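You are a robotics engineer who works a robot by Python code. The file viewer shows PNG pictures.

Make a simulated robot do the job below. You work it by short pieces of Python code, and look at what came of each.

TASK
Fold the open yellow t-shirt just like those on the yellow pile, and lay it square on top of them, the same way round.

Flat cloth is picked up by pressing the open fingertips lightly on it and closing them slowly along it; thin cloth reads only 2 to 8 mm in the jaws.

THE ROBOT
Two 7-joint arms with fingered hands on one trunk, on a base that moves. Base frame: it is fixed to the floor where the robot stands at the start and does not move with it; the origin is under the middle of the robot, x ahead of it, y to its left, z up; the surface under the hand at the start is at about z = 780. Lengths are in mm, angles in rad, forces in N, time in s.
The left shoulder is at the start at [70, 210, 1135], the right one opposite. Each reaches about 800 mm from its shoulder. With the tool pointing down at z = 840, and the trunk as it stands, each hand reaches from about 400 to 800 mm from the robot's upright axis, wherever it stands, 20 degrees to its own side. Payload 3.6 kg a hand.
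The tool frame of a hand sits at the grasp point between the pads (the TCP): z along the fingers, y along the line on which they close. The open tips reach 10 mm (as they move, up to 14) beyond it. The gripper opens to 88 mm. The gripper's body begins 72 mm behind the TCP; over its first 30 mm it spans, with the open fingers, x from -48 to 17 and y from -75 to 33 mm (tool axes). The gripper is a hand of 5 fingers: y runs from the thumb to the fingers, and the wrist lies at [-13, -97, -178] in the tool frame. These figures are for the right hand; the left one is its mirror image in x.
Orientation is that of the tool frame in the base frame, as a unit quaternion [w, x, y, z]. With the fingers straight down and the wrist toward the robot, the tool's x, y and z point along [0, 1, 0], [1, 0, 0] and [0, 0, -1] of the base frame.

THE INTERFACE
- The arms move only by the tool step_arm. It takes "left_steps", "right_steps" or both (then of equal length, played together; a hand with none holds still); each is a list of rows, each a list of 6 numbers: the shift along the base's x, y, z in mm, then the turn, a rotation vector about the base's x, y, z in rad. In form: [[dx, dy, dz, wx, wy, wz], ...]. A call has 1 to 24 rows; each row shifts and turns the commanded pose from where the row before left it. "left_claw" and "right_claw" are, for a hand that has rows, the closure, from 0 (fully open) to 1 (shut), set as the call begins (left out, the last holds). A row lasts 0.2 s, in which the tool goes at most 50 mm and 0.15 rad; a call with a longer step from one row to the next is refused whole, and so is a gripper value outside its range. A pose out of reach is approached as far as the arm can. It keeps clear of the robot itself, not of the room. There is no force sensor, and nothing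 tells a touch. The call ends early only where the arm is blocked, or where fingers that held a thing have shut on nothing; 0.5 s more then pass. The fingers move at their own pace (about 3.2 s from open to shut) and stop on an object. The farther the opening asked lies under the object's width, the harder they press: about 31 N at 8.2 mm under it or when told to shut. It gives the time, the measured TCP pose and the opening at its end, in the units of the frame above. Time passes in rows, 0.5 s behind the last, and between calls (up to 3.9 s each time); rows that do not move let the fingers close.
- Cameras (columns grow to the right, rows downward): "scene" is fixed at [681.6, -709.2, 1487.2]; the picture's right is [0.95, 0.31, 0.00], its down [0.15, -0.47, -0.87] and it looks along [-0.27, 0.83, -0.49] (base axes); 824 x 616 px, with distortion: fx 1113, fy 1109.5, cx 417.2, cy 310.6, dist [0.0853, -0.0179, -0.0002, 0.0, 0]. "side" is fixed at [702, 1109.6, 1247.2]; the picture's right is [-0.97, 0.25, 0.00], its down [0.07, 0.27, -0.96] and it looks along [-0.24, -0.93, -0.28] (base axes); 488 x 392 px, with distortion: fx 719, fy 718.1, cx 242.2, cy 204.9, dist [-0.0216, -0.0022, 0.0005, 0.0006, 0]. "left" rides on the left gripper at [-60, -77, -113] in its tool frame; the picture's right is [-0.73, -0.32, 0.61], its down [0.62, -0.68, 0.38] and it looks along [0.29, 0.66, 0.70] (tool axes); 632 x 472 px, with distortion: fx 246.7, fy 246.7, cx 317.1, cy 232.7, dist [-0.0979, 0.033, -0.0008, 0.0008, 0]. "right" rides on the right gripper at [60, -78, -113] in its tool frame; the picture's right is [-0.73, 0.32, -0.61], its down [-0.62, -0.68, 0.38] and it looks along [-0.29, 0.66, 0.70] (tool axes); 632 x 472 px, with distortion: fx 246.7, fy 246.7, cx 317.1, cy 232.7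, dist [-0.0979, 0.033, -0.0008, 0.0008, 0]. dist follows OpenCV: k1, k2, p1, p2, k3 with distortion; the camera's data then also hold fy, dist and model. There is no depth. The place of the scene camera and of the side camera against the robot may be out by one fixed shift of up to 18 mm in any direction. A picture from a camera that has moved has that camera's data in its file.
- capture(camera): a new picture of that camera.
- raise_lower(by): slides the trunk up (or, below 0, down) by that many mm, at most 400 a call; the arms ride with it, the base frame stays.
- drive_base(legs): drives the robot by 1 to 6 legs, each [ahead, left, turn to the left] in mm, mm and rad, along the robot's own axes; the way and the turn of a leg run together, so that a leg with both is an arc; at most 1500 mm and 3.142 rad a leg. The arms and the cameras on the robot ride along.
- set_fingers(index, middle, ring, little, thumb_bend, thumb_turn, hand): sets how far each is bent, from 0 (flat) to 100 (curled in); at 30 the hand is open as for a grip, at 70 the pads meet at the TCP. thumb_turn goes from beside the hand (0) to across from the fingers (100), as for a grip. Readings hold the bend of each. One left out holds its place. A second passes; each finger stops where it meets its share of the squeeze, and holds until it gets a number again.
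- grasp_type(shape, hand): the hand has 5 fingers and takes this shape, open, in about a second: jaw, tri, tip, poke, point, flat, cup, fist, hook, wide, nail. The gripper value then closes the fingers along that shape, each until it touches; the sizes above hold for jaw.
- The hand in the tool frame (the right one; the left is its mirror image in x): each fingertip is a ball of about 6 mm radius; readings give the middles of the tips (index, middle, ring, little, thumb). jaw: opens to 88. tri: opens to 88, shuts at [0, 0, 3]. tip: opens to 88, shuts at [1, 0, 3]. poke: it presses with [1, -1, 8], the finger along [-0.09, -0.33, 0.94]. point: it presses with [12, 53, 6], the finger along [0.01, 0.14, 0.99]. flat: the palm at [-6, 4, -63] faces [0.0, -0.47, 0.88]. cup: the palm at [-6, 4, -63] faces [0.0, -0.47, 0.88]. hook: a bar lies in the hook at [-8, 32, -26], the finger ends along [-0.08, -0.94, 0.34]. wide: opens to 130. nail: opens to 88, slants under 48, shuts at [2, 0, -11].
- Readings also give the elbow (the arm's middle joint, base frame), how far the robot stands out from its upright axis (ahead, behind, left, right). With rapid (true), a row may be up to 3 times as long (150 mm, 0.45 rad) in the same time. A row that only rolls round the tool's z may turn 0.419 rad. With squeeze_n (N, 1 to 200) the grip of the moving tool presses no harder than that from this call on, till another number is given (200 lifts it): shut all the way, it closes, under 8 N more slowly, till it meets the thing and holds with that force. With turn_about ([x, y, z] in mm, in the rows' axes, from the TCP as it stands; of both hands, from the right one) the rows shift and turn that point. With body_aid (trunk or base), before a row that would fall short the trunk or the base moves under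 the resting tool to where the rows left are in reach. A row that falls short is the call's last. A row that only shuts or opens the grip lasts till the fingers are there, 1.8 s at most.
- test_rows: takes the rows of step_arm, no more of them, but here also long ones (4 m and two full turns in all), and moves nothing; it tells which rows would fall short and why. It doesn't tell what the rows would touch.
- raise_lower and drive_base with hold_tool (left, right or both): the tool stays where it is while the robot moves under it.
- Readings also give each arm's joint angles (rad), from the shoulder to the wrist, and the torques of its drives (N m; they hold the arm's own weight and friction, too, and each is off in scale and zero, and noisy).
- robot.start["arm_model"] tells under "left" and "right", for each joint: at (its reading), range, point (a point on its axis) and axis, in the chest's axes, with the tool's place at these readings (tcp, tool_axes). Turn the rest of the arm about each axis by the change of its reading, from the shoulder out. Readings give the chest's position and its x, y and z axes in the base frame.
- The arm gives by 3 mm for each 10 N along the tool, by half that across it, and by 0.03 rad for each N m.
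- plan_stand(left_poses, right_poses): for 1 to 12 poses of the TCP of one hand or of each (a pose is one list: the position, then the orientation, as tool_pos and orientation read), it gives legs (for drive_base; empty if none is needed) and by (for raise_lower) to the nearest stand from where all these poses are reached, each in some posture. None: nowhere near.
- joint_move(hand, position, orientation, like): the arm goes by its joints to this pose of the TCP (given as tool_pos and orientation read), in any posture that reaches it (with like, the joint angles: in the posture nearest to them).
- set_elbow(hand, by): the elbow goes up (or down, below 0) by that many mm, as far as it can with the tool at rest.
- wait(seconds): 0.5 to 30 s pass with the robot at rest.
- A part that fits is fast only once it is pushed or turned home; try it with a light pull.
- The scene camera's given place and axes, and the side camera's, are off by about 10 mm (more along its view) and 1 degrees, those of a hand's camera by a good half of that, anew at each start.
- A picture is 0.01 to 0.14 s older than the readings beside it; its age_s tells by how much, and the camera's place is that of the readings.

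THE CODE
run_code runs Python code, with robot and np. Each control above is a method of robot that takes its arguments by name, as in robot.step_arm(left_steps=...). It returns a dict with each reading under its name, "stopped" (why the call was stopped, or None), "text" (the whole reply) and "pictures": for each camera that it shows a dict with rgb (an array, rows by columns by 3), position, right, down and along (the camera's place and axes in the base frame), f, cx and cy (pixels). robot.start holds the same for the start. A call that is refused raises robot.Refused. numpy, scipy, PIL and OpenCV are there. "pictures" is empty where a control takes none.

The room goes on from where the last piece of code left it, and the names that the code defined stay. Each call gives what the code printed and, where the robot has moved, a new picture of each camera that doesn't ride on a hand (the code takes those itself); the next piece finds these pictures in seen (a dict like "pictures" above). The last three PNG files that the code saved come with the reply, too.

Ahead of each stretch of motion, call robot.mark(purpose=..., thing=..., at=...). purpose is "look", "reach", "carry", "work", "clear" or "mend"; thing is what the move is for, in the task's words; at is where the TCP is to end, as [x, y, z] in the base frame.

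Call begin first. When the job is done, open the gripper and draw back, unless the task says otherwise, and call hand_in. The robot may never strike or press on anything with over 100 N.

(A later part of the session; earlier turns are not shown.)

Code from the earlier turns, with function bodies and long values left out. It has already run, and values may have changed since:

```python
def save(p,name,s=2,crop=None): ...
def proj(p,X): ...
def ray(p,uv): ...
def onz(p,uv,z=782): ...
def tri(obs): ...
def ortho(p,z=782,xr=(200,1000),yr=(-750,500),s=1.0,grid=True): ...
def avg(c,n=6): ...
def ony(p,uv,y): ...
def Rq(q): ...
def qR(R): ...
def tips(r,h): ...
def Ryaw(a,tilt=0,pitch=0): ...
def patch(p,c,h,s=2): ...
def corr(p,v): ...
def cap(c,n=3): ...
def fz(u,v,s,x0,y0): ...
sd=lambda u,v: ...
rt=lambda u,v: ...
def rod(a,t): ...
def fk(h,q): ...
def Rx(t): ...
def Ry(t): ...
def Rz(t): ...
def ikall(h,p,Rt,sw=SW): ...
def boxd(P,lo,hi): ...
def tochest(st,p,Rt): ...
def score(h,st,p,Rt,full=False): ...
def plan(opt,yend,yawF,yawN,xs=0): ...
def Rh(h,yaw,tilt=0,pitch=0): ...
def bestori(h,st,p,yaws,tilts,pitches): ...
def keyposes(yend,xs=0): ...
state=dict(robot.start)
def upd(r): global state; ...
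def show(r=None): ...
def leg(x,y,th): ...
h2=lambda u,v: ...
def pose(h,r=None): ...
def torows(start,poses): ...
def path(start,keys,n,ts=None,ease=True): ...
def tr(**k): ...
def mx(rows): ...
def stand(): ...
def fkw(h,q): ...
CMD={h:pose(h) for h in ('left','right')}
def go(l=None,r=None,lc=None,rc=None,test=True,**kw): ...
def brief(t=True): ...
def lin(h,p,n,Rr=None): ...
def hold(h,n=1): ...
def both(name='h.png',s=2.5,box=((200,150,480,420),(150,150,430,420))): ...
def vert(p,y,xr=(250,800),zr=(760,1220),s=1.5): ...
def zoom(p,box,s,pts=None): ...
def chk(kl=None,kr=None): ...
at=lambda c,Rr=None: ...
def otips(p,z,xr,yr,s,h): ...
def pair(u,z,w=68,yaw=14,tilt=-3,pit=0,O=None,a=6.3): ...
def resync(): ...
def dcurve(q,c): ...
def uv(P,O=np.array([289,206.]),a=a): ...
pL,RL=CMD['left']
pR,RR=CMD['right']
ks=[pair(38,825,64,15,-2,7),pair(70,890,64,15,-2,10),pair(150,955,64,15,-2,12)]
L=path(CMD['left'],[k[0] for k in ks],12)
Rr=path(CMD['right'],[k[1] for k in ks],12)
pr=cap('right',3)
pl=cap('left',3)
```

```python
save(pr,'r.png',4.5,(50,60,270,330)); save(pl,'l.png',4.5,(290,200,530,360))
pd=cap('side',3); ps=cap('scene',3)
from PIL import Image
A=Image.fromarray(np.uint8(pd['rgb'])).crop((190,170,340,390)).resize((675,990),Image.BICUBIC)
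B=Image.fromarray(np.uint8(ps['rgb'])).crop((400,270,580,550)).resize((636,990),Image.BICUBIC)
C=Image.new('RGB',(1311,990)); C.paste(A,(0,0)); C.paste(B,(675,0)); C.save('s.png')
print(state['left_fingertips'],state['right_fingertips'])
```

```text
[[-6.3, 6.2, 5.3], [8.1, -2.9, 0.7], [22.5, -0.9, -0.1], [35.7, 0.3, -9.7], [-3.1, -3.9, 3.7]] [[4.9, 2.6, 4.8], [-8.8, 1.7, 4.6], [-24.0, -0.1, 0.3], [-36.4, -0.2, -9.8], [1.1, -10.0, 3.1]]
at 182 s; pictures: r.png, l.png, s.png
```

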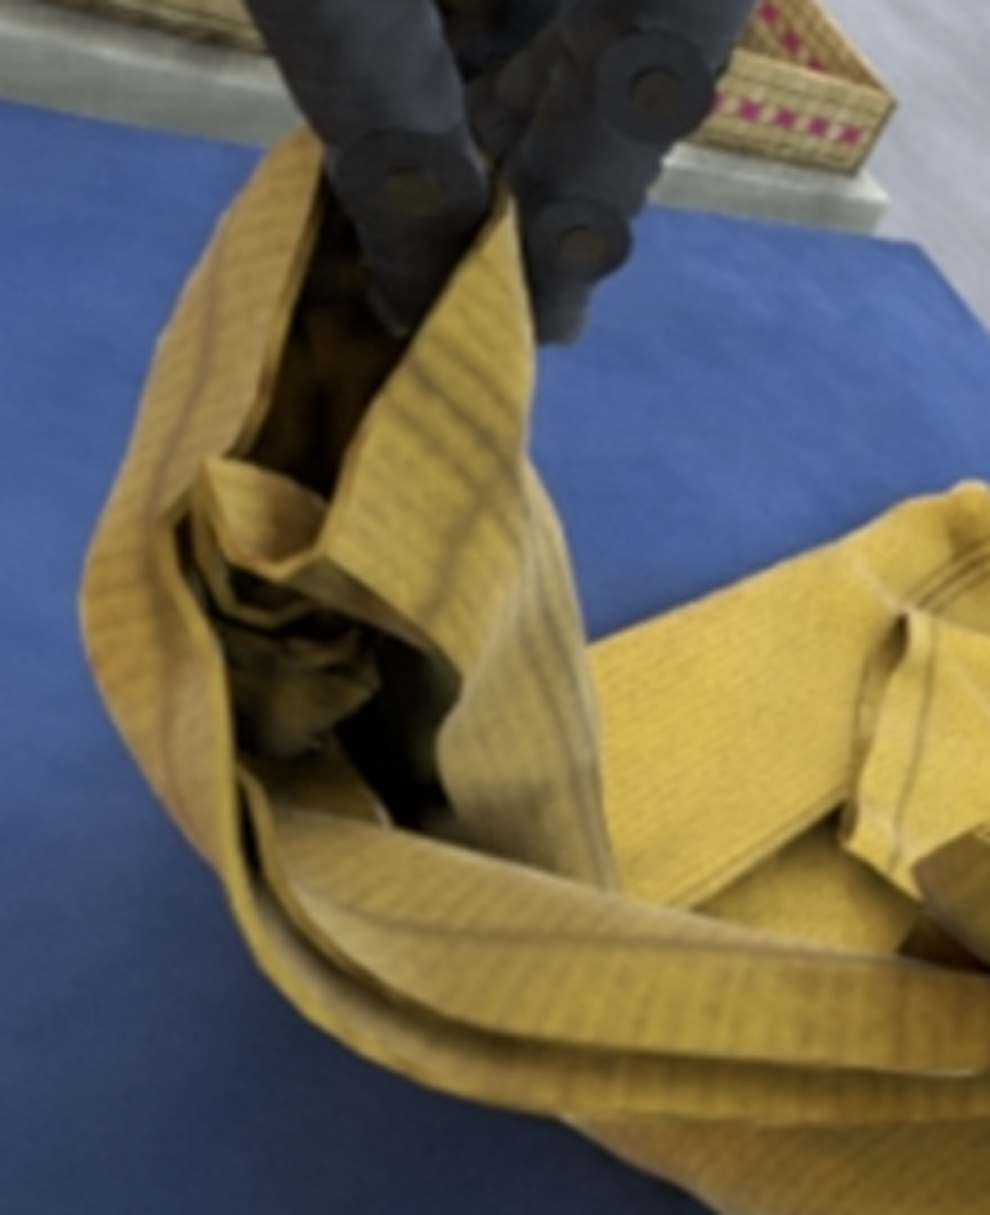

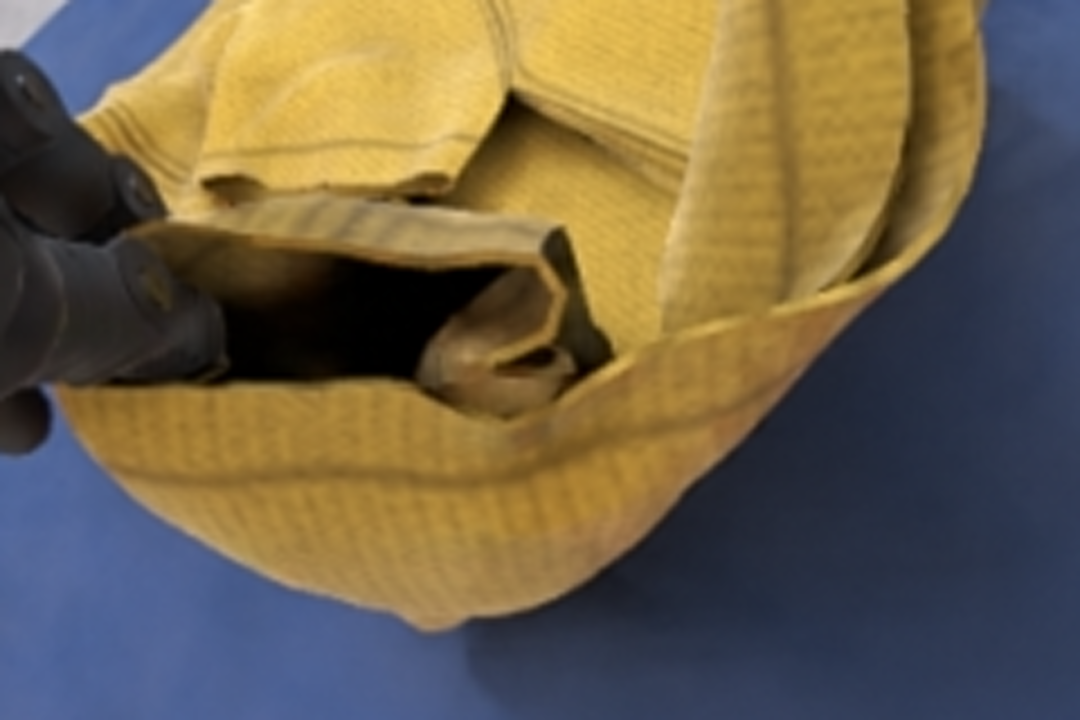

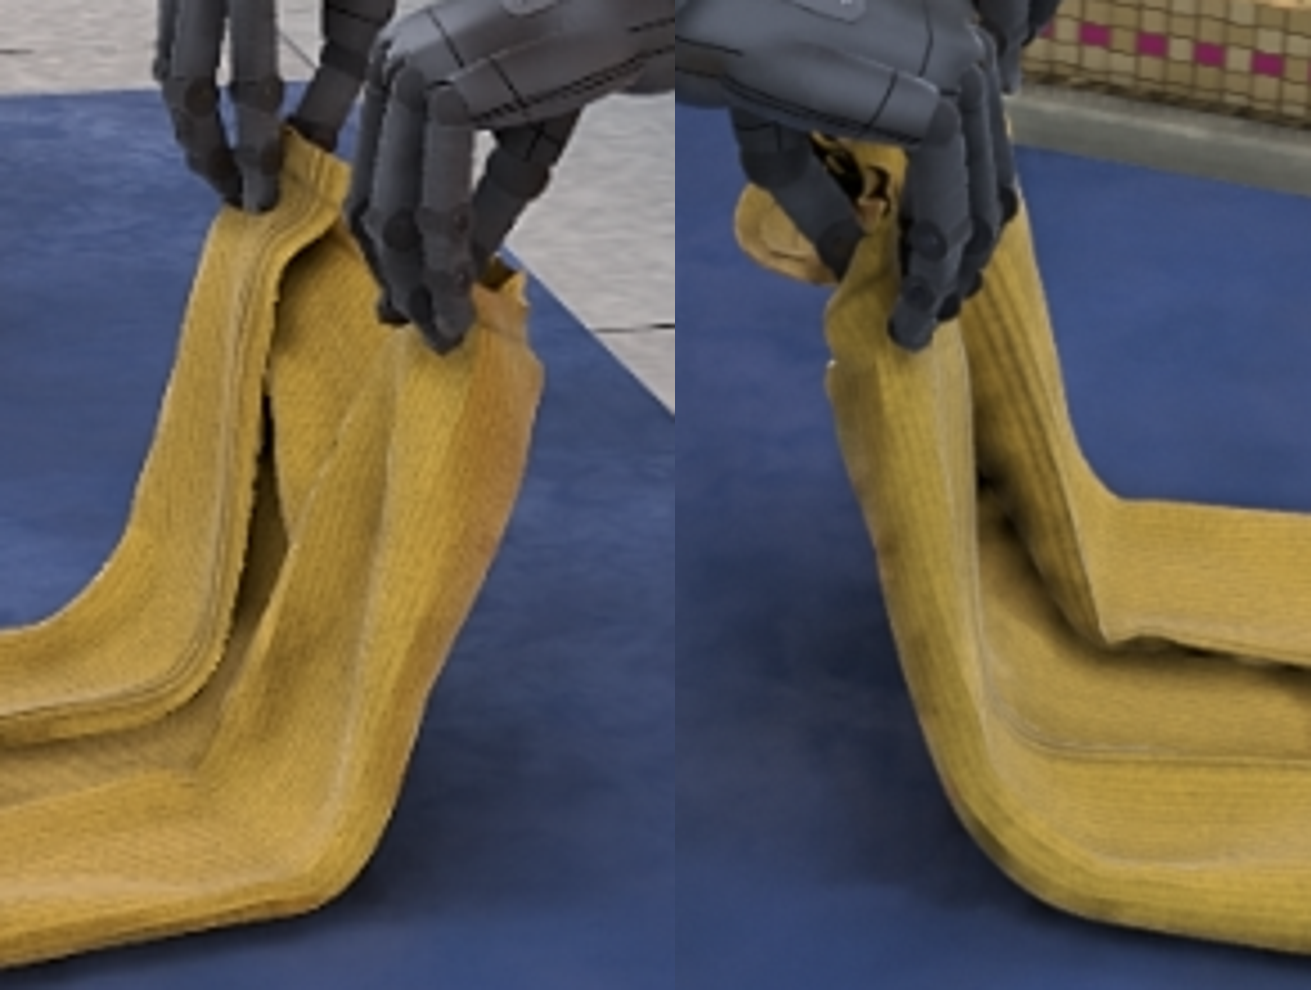

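```python
robot.mark(purpose='work',thing='hem half of the yellow t-shirt',at=[594,238,955])
lg=leg(112,159,5); print(lg)
r=robot.drive_base(legs=[lg]); upd(r); print(r['stopped']); resync(); show()
print([np.round(uv(state[h+'_tool_pos']),1) for h in ('left','right')])
pr=cap('right',3); pl=cap('left',3)
save(pr,'r.png',1.6); save(pl,'l.png',1.6)
```

```text
[153.59307550482436, -5.010758837851713, 0.014266462599716478]
None
left [583.7, 299.7, 955.6] [0.09, 0.751, 0.652, 0.056] w 0.0 q [0.215, 0.346, -0.461, 2.222, 0.148, -1.415, 0.426] elbow [246.0, 476.1, 958.0]
right [598.1, 171.5, 956.4] [0.043, 0.557, 0.824, 0.096] w 0.0 q [0.737, 0.574, -1.11, 2.128, 0.257, -1.335, 0.995] elbow [404.0, -170.0, 1046.0]
t 184.1 base [109.3, 162.4, 0.08] chest [116.0, 162.1, 1238.5]
[array([303.2,  60.8]), array([303.4, -68.2])]
at 184 s; pictures: scene, side, r.png, l.png
```

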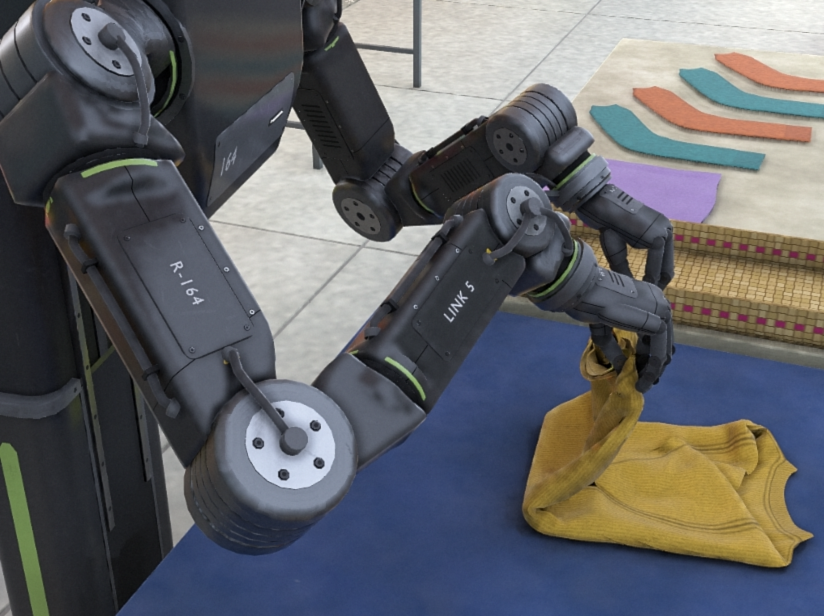

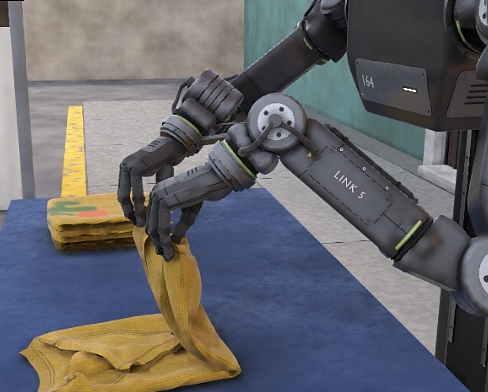

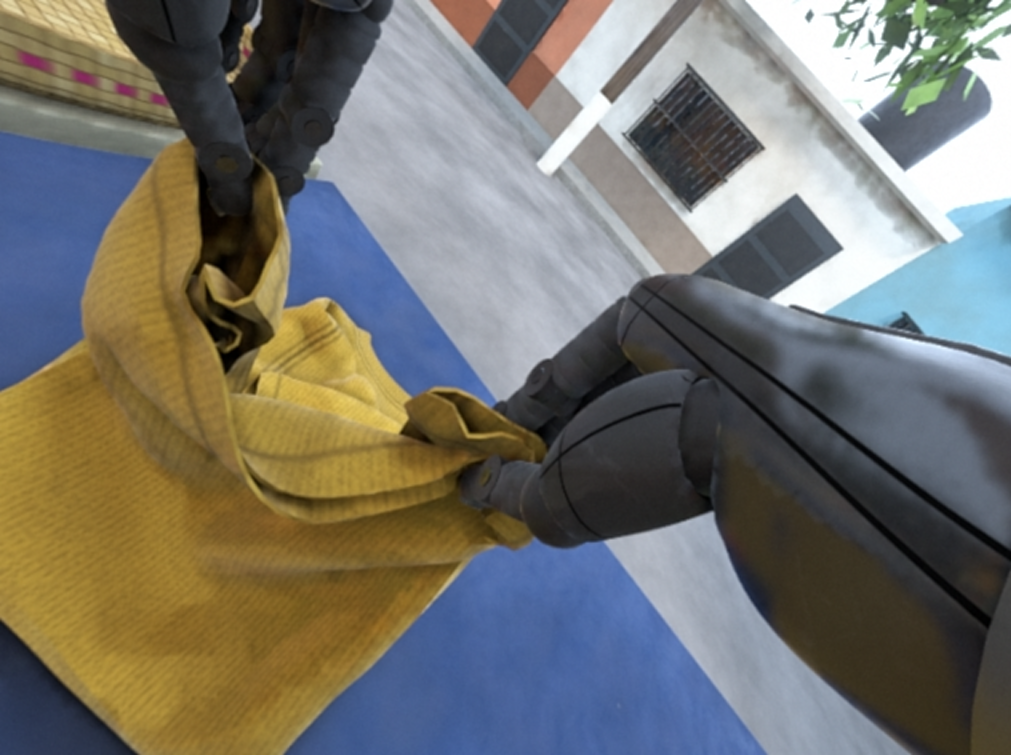

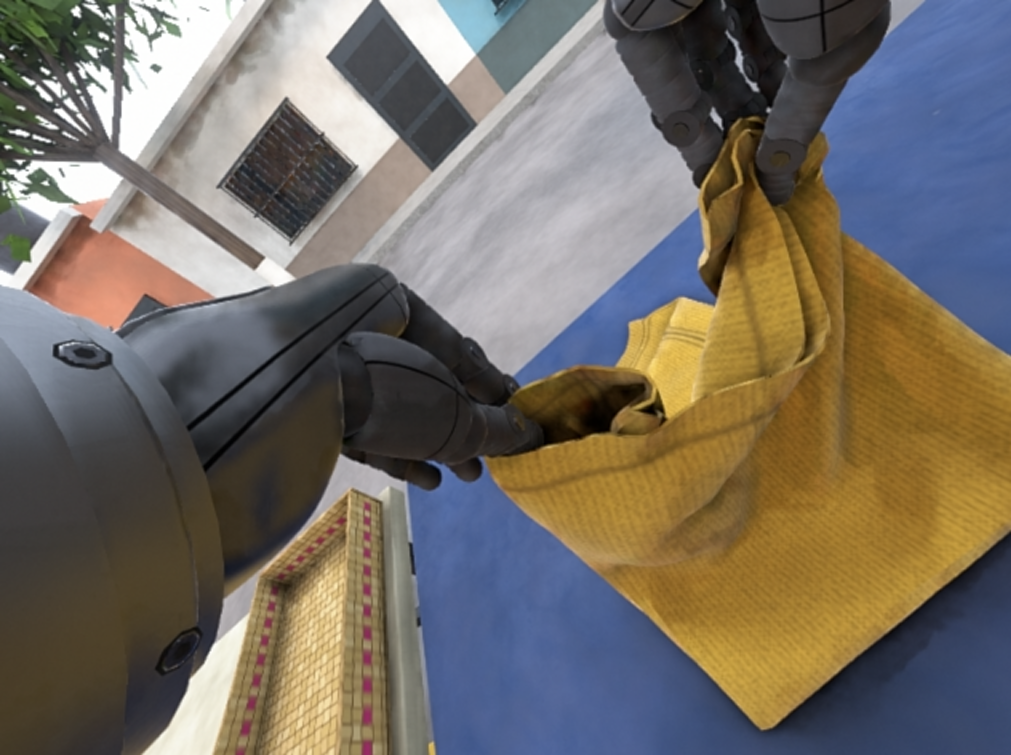

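```python
def pr2(u,z,vl,vr,yaw=15,tilt=-2,pit=0,O=np.array([289,206.]),a=6.3):
    ar=np.radians(a); ev=np.array([-np.sin(ar),np.cos(ar)])
    return pair(u,z,(vl-vr)/2,yaw,tilt,pit,O=O+ev*(vl+vr)/2,a=a)
robot.mark(purpose='work',thing='hem half of the yellow t-shirt',at=[690,258,880])
ks=[pr2(355,932,76,-65,15,-2,22),pr2(402,880,86,-65,15,-2,33)]
L=path(CMD['left'],[k[0] for k in ks],8); Rr=path(CMD['right'],[k[1] for k in ks],8)
go(l=L,r=Rr)
pr=cap('right',3); pl=cap('left',3)
save(pr,'r.png',1.8); save(pl,'l.png',1.8)
```

```text
left [678.9 335.8 879.7] err [-0.2  0.2 -0.3] rot [ 0.001  0.001 -0.003] w 0.0 tipz [879.1 876.6 878.5 886.8 875.5]
    bend [64.0, 73.0, 72.0, 72.0, 70.0, 100.0] tq [6.66, 1.58, 0.92, 4.47, -0.15, 1.05, 0.1]
right [694.7 185.6 881. ] err [-1.   0.1  1. ] rot [0.    0.002 0.005] w 0.0 tipz [878.6 876.9 879.8 887.8 873. ]
    bend [69.0, 70.0, 72.0, 72.0, 68.0, 100.0] tq [11.06, -0.28, 4.44, 4.53, -0.31, 0.25, -0.03]
t 186.5 chest [116.6, 162.2, 1238.5]
at 187 s; pictures: scene, side, r.png, l.png
```

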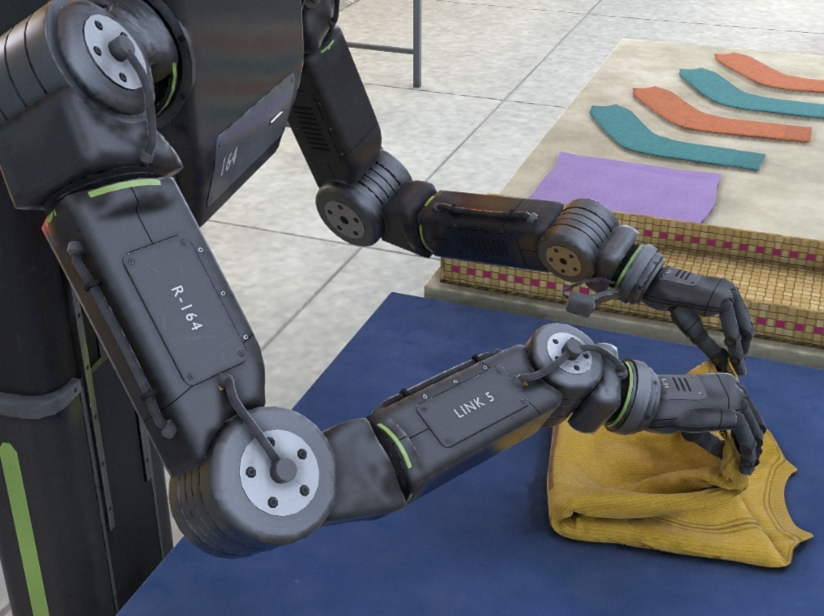

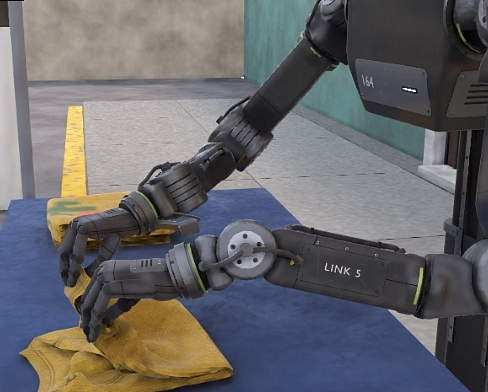

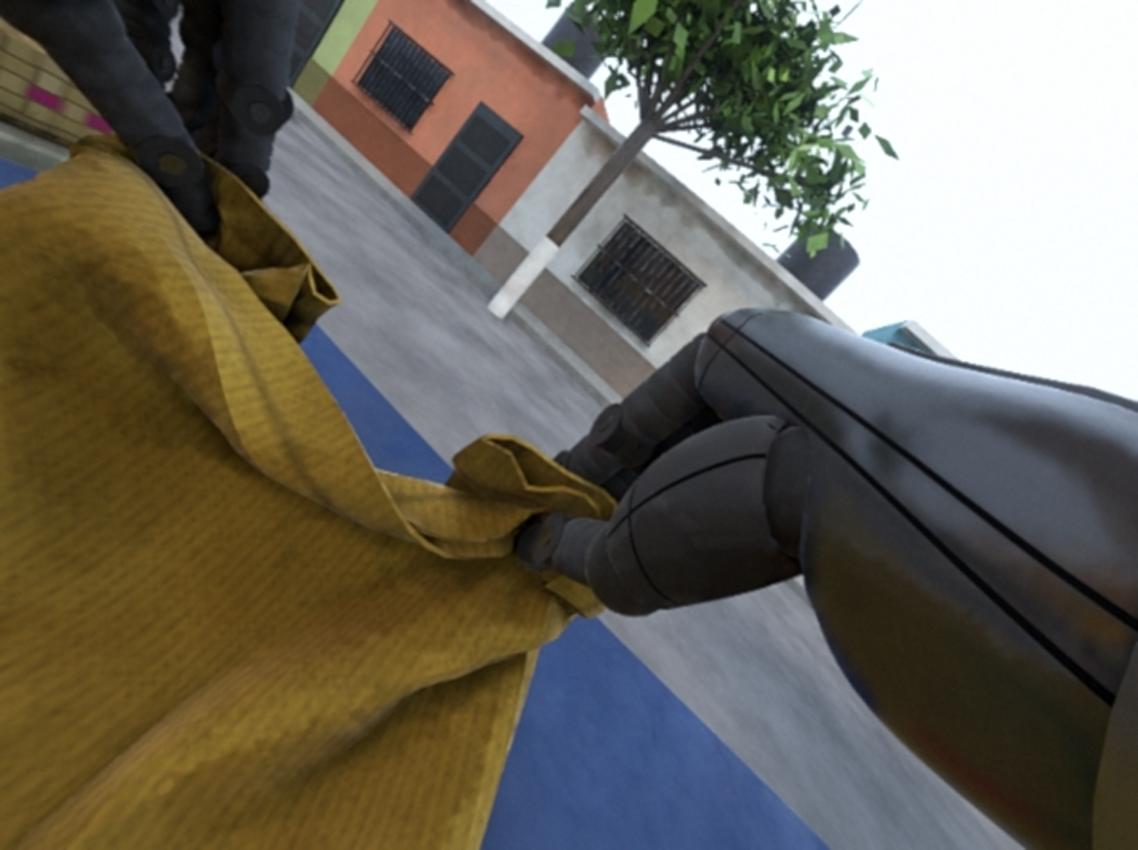

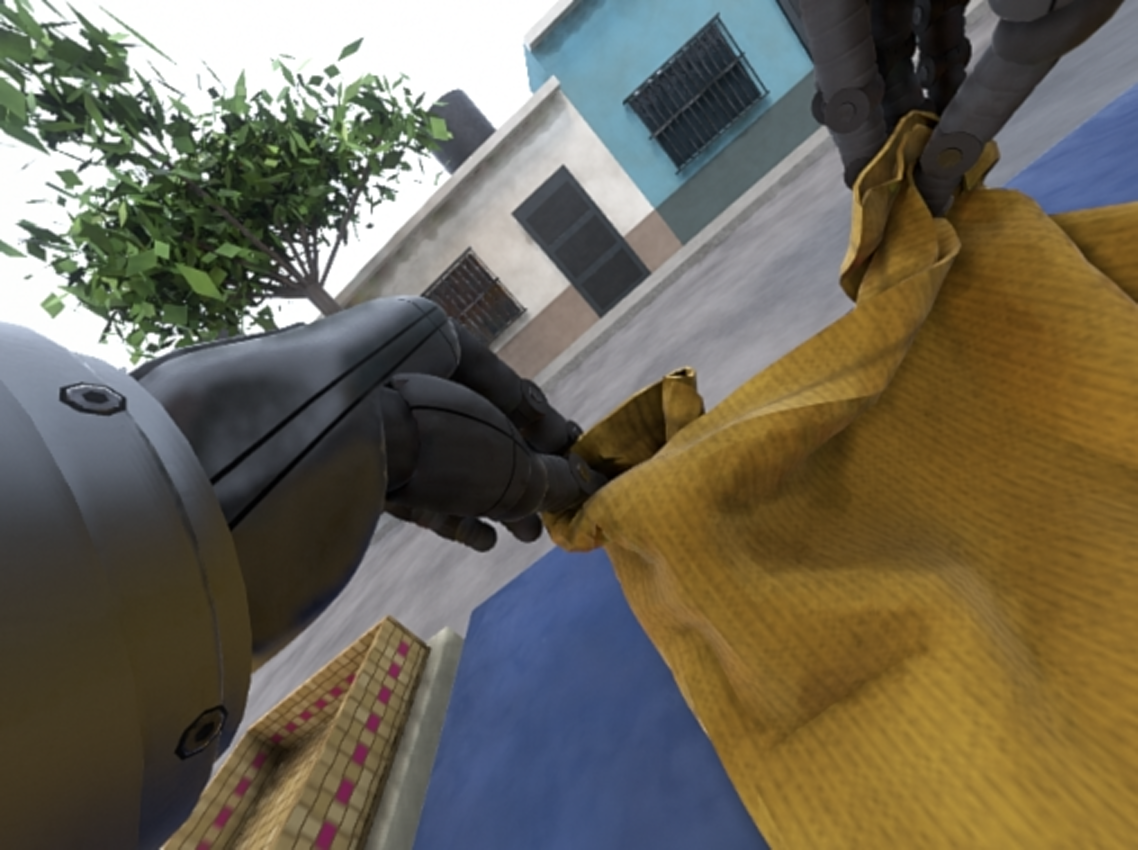

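```python
show()
ps=cap('scene',3); pd=cap('side',3)
def uvimg(p,z,ur=(150,530),vr=(-150,150),s=2.5,O=np.array([289,206.]),a=6.3,name=None,step=50):
    import cv2
    ar=np.radians(a); eu=np.array([np.cos(ar),np.sin(ar)]); ev=np.array([-np.sin(ar),np.cos(ar)])
    us=np.arange(ur[1],ur[0],-1/s); vs=np.arange(vr[1],vr[0],-1/s)
    U,V=np.meshgrid(us,vs,indexing='ij')
    P=np.concatenate([O+U[...,None]*eu+V[...,None]*ev,np.full(U.shape+(1,),z)],-1).reshape(-1,3)
    q=np.array(proj(p,P)).reshape(U.shape+(2,)).astype(np.float32)
    bad=((P-np.array(p['position']))@np.array(p['along'])<=5).reshape(U.shape); q[bad]=-10
    im=cv2.remap(np.uint8(p['rgb']),q[...,0],q[...,1],cv2.INTER_CUBIC).copy()
    for u in range(int(np.ceil(ur[0]/step))*step,ur[1],step):
        y=int((ur[1]-u)*s); cv2.line(im,(0,y),(im.shape[1],y),(255,255,255),1); cv2.putText(im,str(u),(2,y-2),0,0.45,(255,80,80),1)
    for v in range(int(np.ceil(vr[0]/step))*step,vr[1],step):
        x=int((vr[1]-v)*s); cv2.line(im,(x,0),(x,im.shape[0]),(255,255,255),1); cv2.putText(im,str(v),(x+2,12),0,0.45,(255,80,80),1)
    return im
im=np.concatenate([uvimg(ps,788),uvimg(pd,788)],1); Image.fromarray(im).save('o.png')
```

```text
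left [678.9, 335.8, 879.7] [0.226, 0.725, 0.627, 0.172] w 0.0 q [0.14, 0.326, -0.394, 1.758, 0.021, -0.56, 0.393] elbow [227.0, 470.0, 951.0]
right [694.7, 185.6, 881.0] [0.145, 0.543, 0.79, 0.244] w 0.0 q [0.567, 0.457, -1.087, 1.658, -0.349, -0.737, 1.222] elbow [375.0, -140.0, 1004.0]
t 186.5 base [109.3, 162.4, 0.08] chest [116.6, 162.2, 1238.5]
at 188 s; pictures: o.png
```

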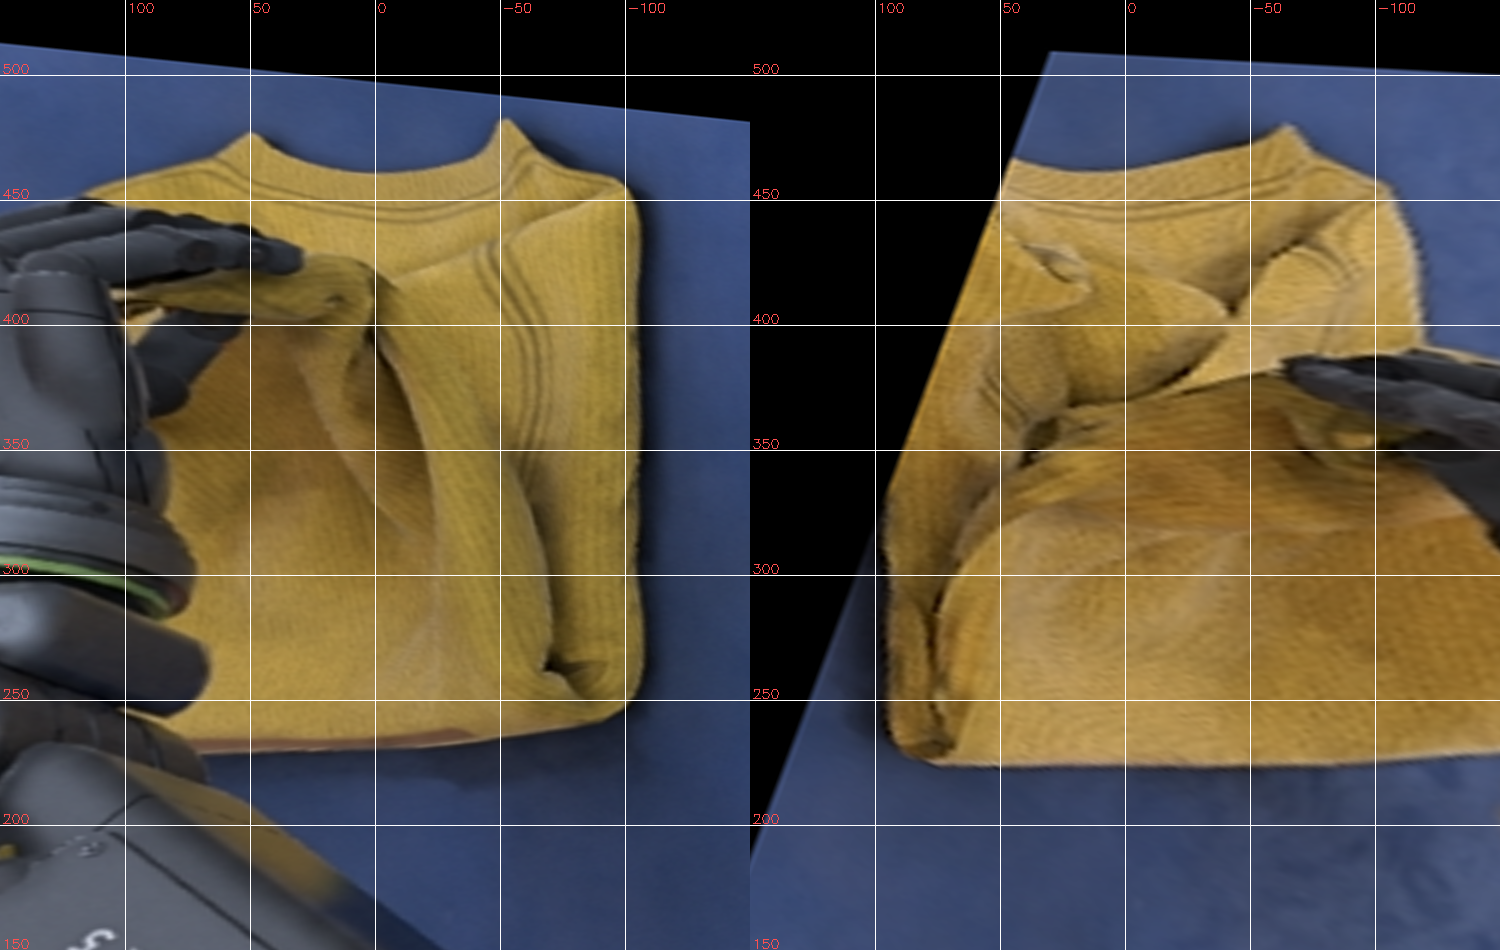

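```python
robot.mark(purpose='work',thing='hem half of the yellow t-shirt',at=[720,259,814])
ks=[pr2(424,845,85,-67,15,-2,32),pr2(433,814,80,-68,15,-2,28)]
L=path(CMD['left'],[k[0] for k in ks],6); Rr=path(CMD['right'],[k[1] for k in ks],6)
go(l=L,r=Rr)
pr=cap('right',3); pl=cap('left',3)
save(pr,'r.png',1.8); save(pl,'l.png',1.8)
ps=cap('scene',3); pd=cap('side',3)
im=np.concatenate([uvimg(ps,795),uvimg(pd,795)],1); Image.fromarray(im).save('o.png')
```

```text
left [711.  332.9 813.3] err [ 0.4 -0.1 -0.7] rot [-0.003  0.002  0.001] w 0.0 tipz [812.  810.4 812.1 820.6 809.3]
    bend [64.0, 73.0, 72.0, 72.0, 70.0, 100.0] tq [8.69, 0.66, 0.65, 3.82, -0.03, 0.98, 0.07]
right [726.  186.3 814.6] err [-0.8  0.4  0.6] rot [0.003 0.006 0.004] w 0.0 tipz [811.8 810.1 813.3 821.7 807.3]
    bend [69.0, 70.0, 72.0, 72.0, 68.0, 100.0] tq [12.43, -0.44, 4.01, 3.96, -0.42, 0.2, -0.05]
t 189.9 chest [117.0, 162.3, 1238.5]
at 192 s; pictures: scene, side, r.png, l.png, o.png
```

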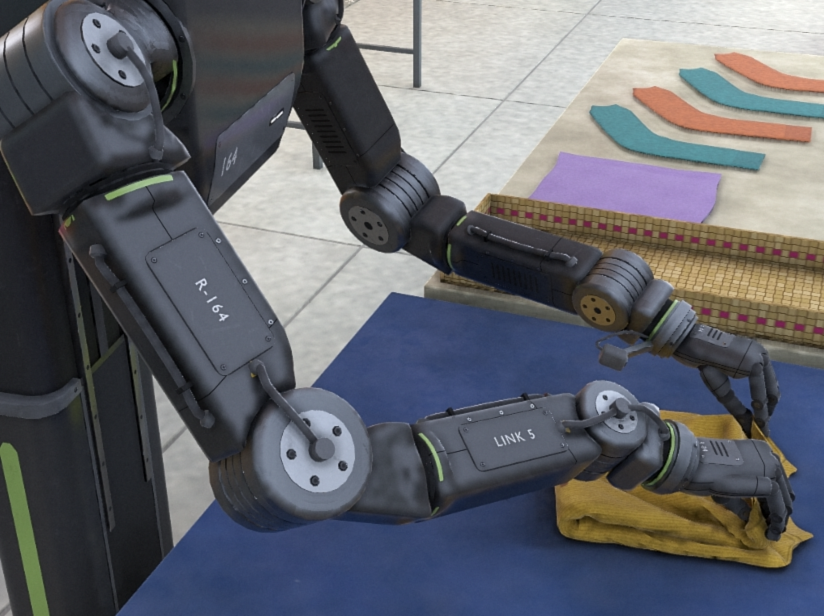

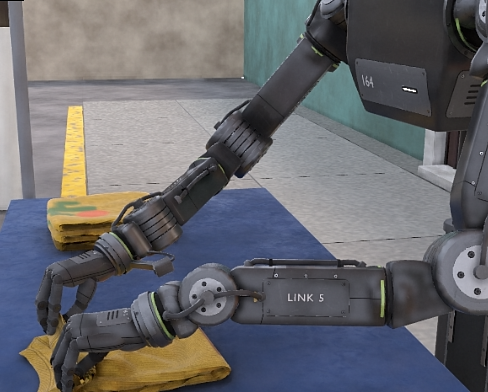

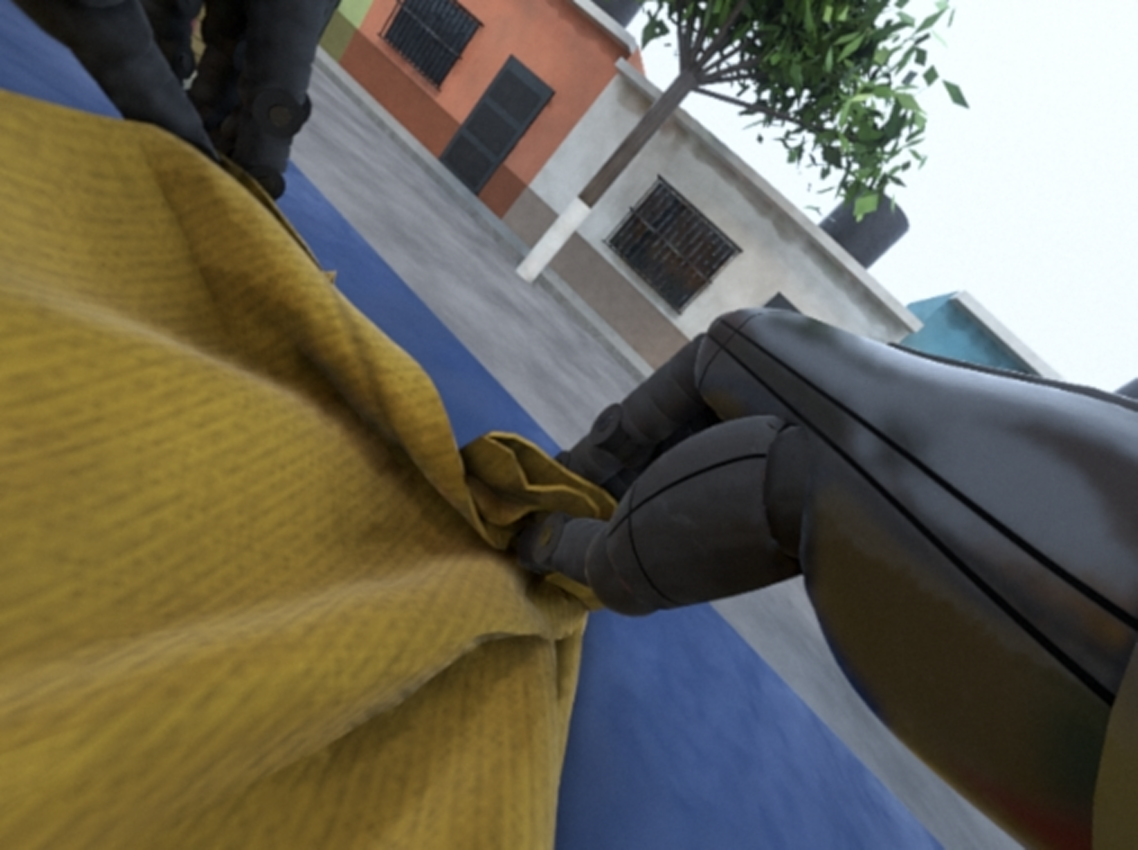

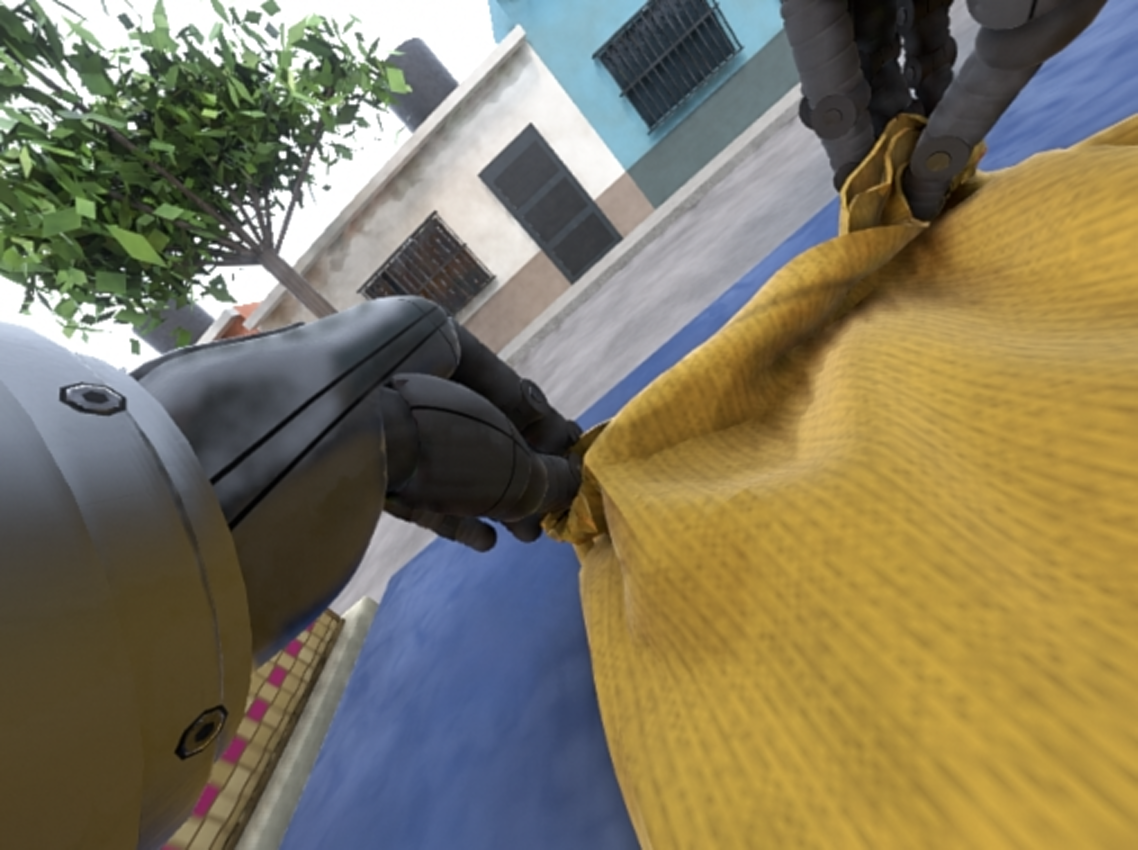

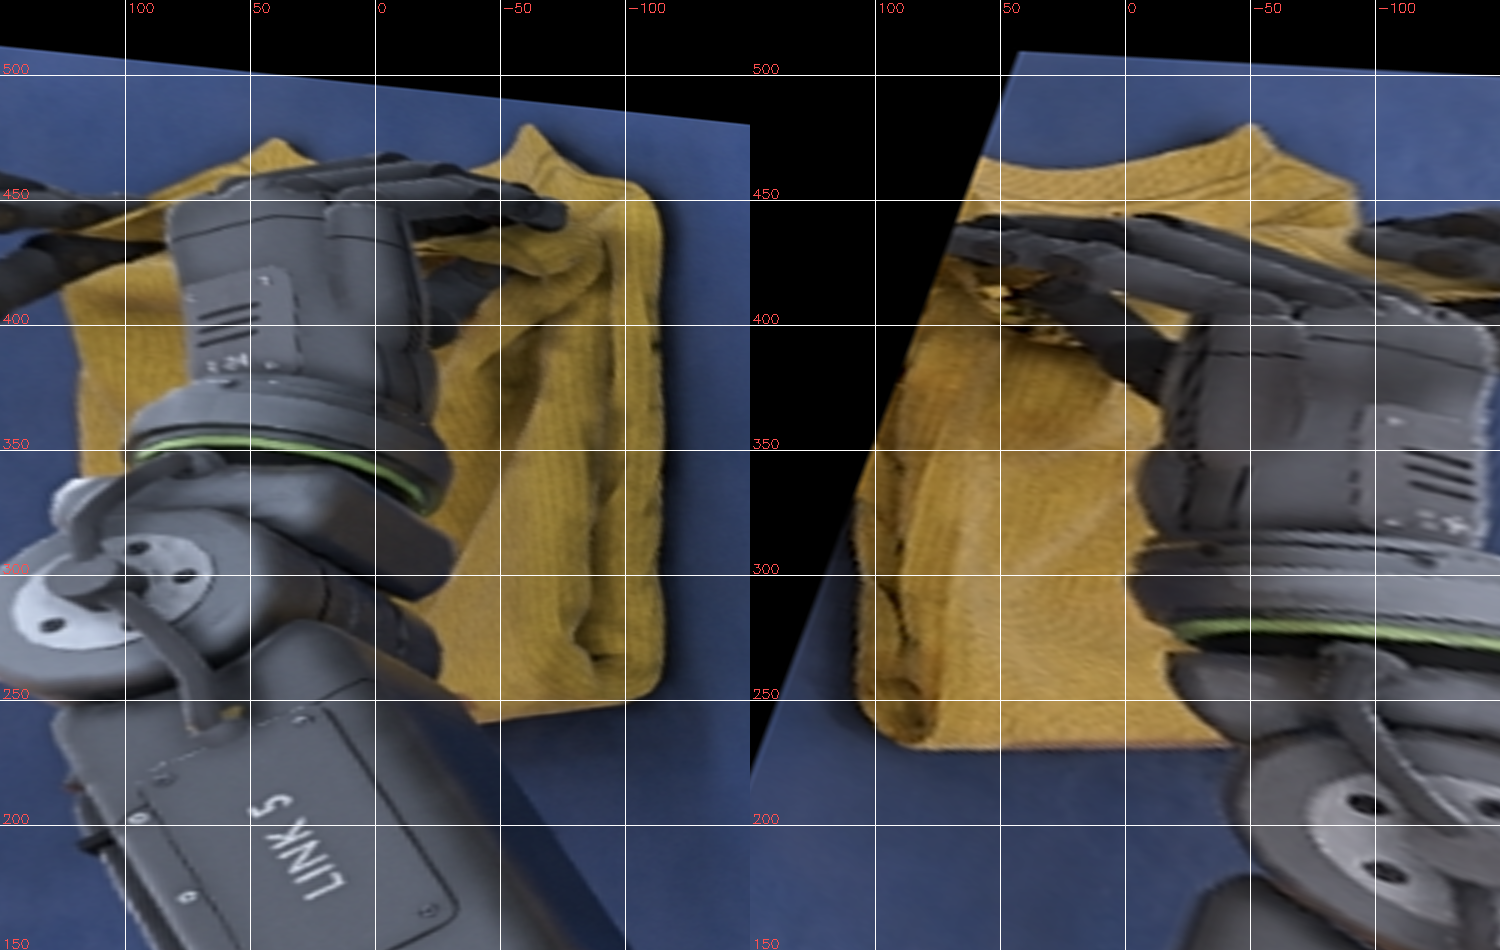

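```python
robot.mark(purpose='work',thing='hem half of the yellow t-shirt',at=[720,259,814])
r=robot.set_fingers(index=24,middle=20,ring=24,little=22,hand='left'); upd(r)
r=robot.set_fingers(index=24,middle=20,ring=24,little=22,hand='right'); upd(r)
print(state['left_fingertips'],state['left_bend'],state['right_fingertips'],state['right_bend'])
pr=cap('right',3); pl=cap('left',3)
save(pr,'r.png',1.8); save(pl,'l.png',1.8)
```

```text
[[-5.0, 57.5, -1.4], [8.5, 63.4, 0.2], [23.7, 56.7, -2.0], [38.2, 52.0, -19.6], [-13.3, 34.4, -21.1]] [23.0, 20.0, 24.0, 20.0, 78.0, 47.0] [[6.2, 57.6, -1.5], [-9.6, 63.1, 1.2], [-24.7, 56.5, -1.9], [-37.4, 49.3, -16.5], [7.9, 30.2, -21.2]] [24.0, 21.0, 25.0, 28.0, 100.0, 71.0]
at 195 s; pictures: scene, side, r.png, l.png
```

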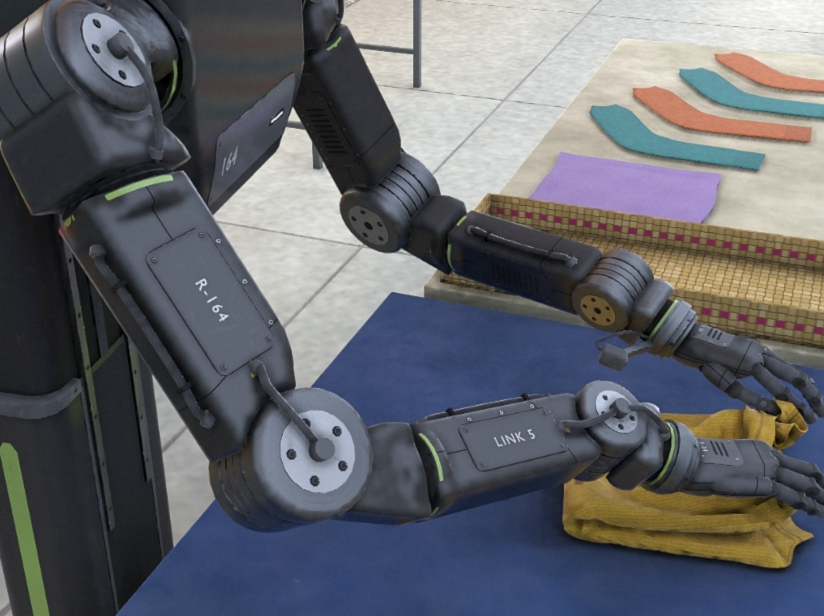

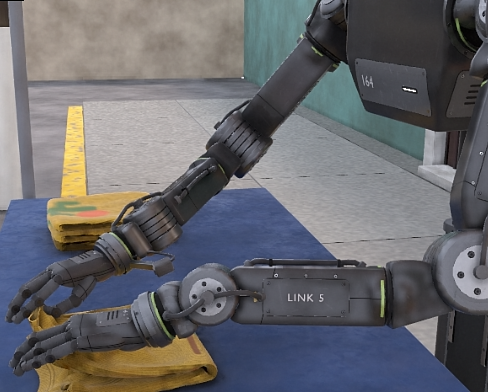

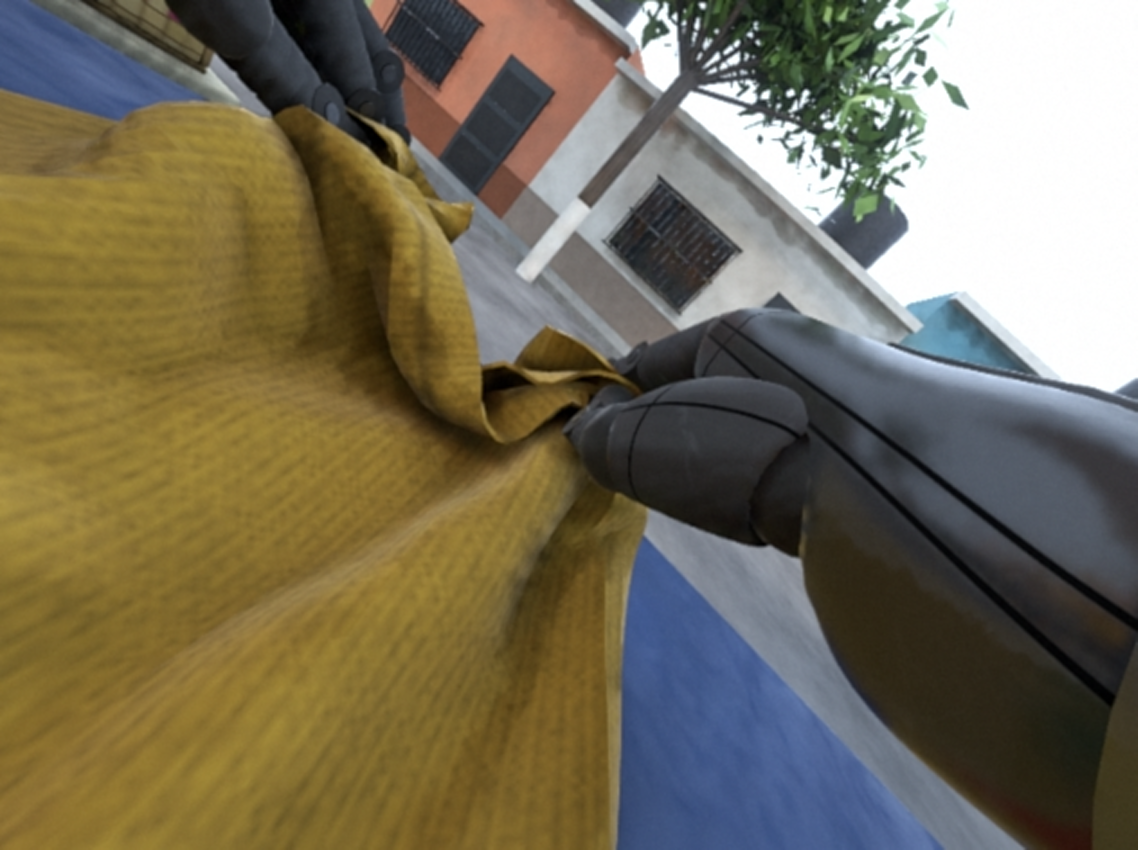

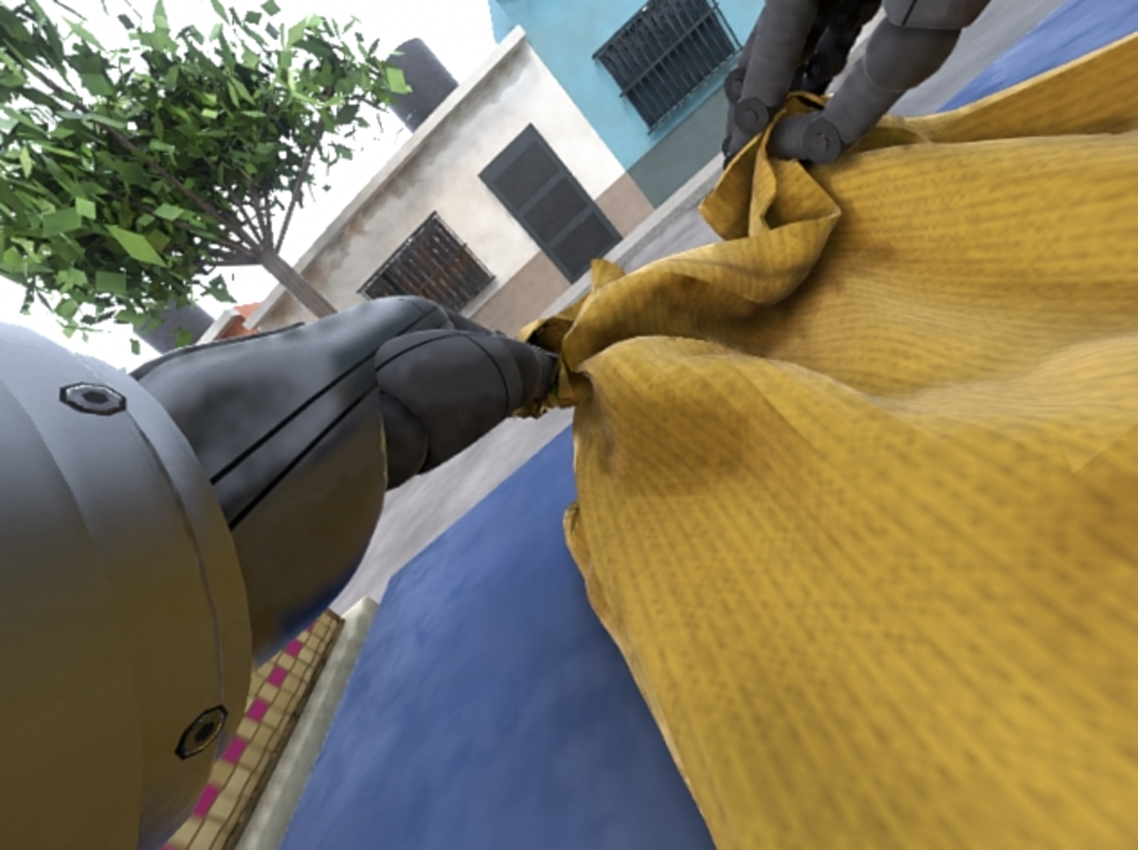

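```python
ps=cap('scene',3); pd=cap('side',3)
im=np.concatenate([uvimg(ps,795),uvimg(pd,795)],1); Image.fromarray(im).save('o.png')
for h in ('left','right'):
    T=tips(state,h); print(h,[ (np.round(uv(t)).tolist(),round(t[2])) for t in T])
A=Image.fromarray(np.uint8(pd['rgb'])).crop((0,250,240,392)).resize((1200,710),Image.BICUBIC)
B=Image.fromarray(np.uint8(ps['rgb'])).crop((540,330,824,600)).resize((1136,1080),Image.BICUBIC)
A.save('a.png'); B.save('b.png')
```

```text
left [([481.0, 63.0], 842), ([490.0, 75.0], 843), ([487.0, 91.0], 841), ([479.0, 109.0], 854), ([450.0, 63.0], 849)]
right [([479.0, -49.0], 843), ([489.0, -63.0], 842), ([486.0, -79.0], 841), ([477.0, -96.0], 851), ([447.0, -57.0], 847)]
at 195 s; pictures: o.png, a.png, b.png
```

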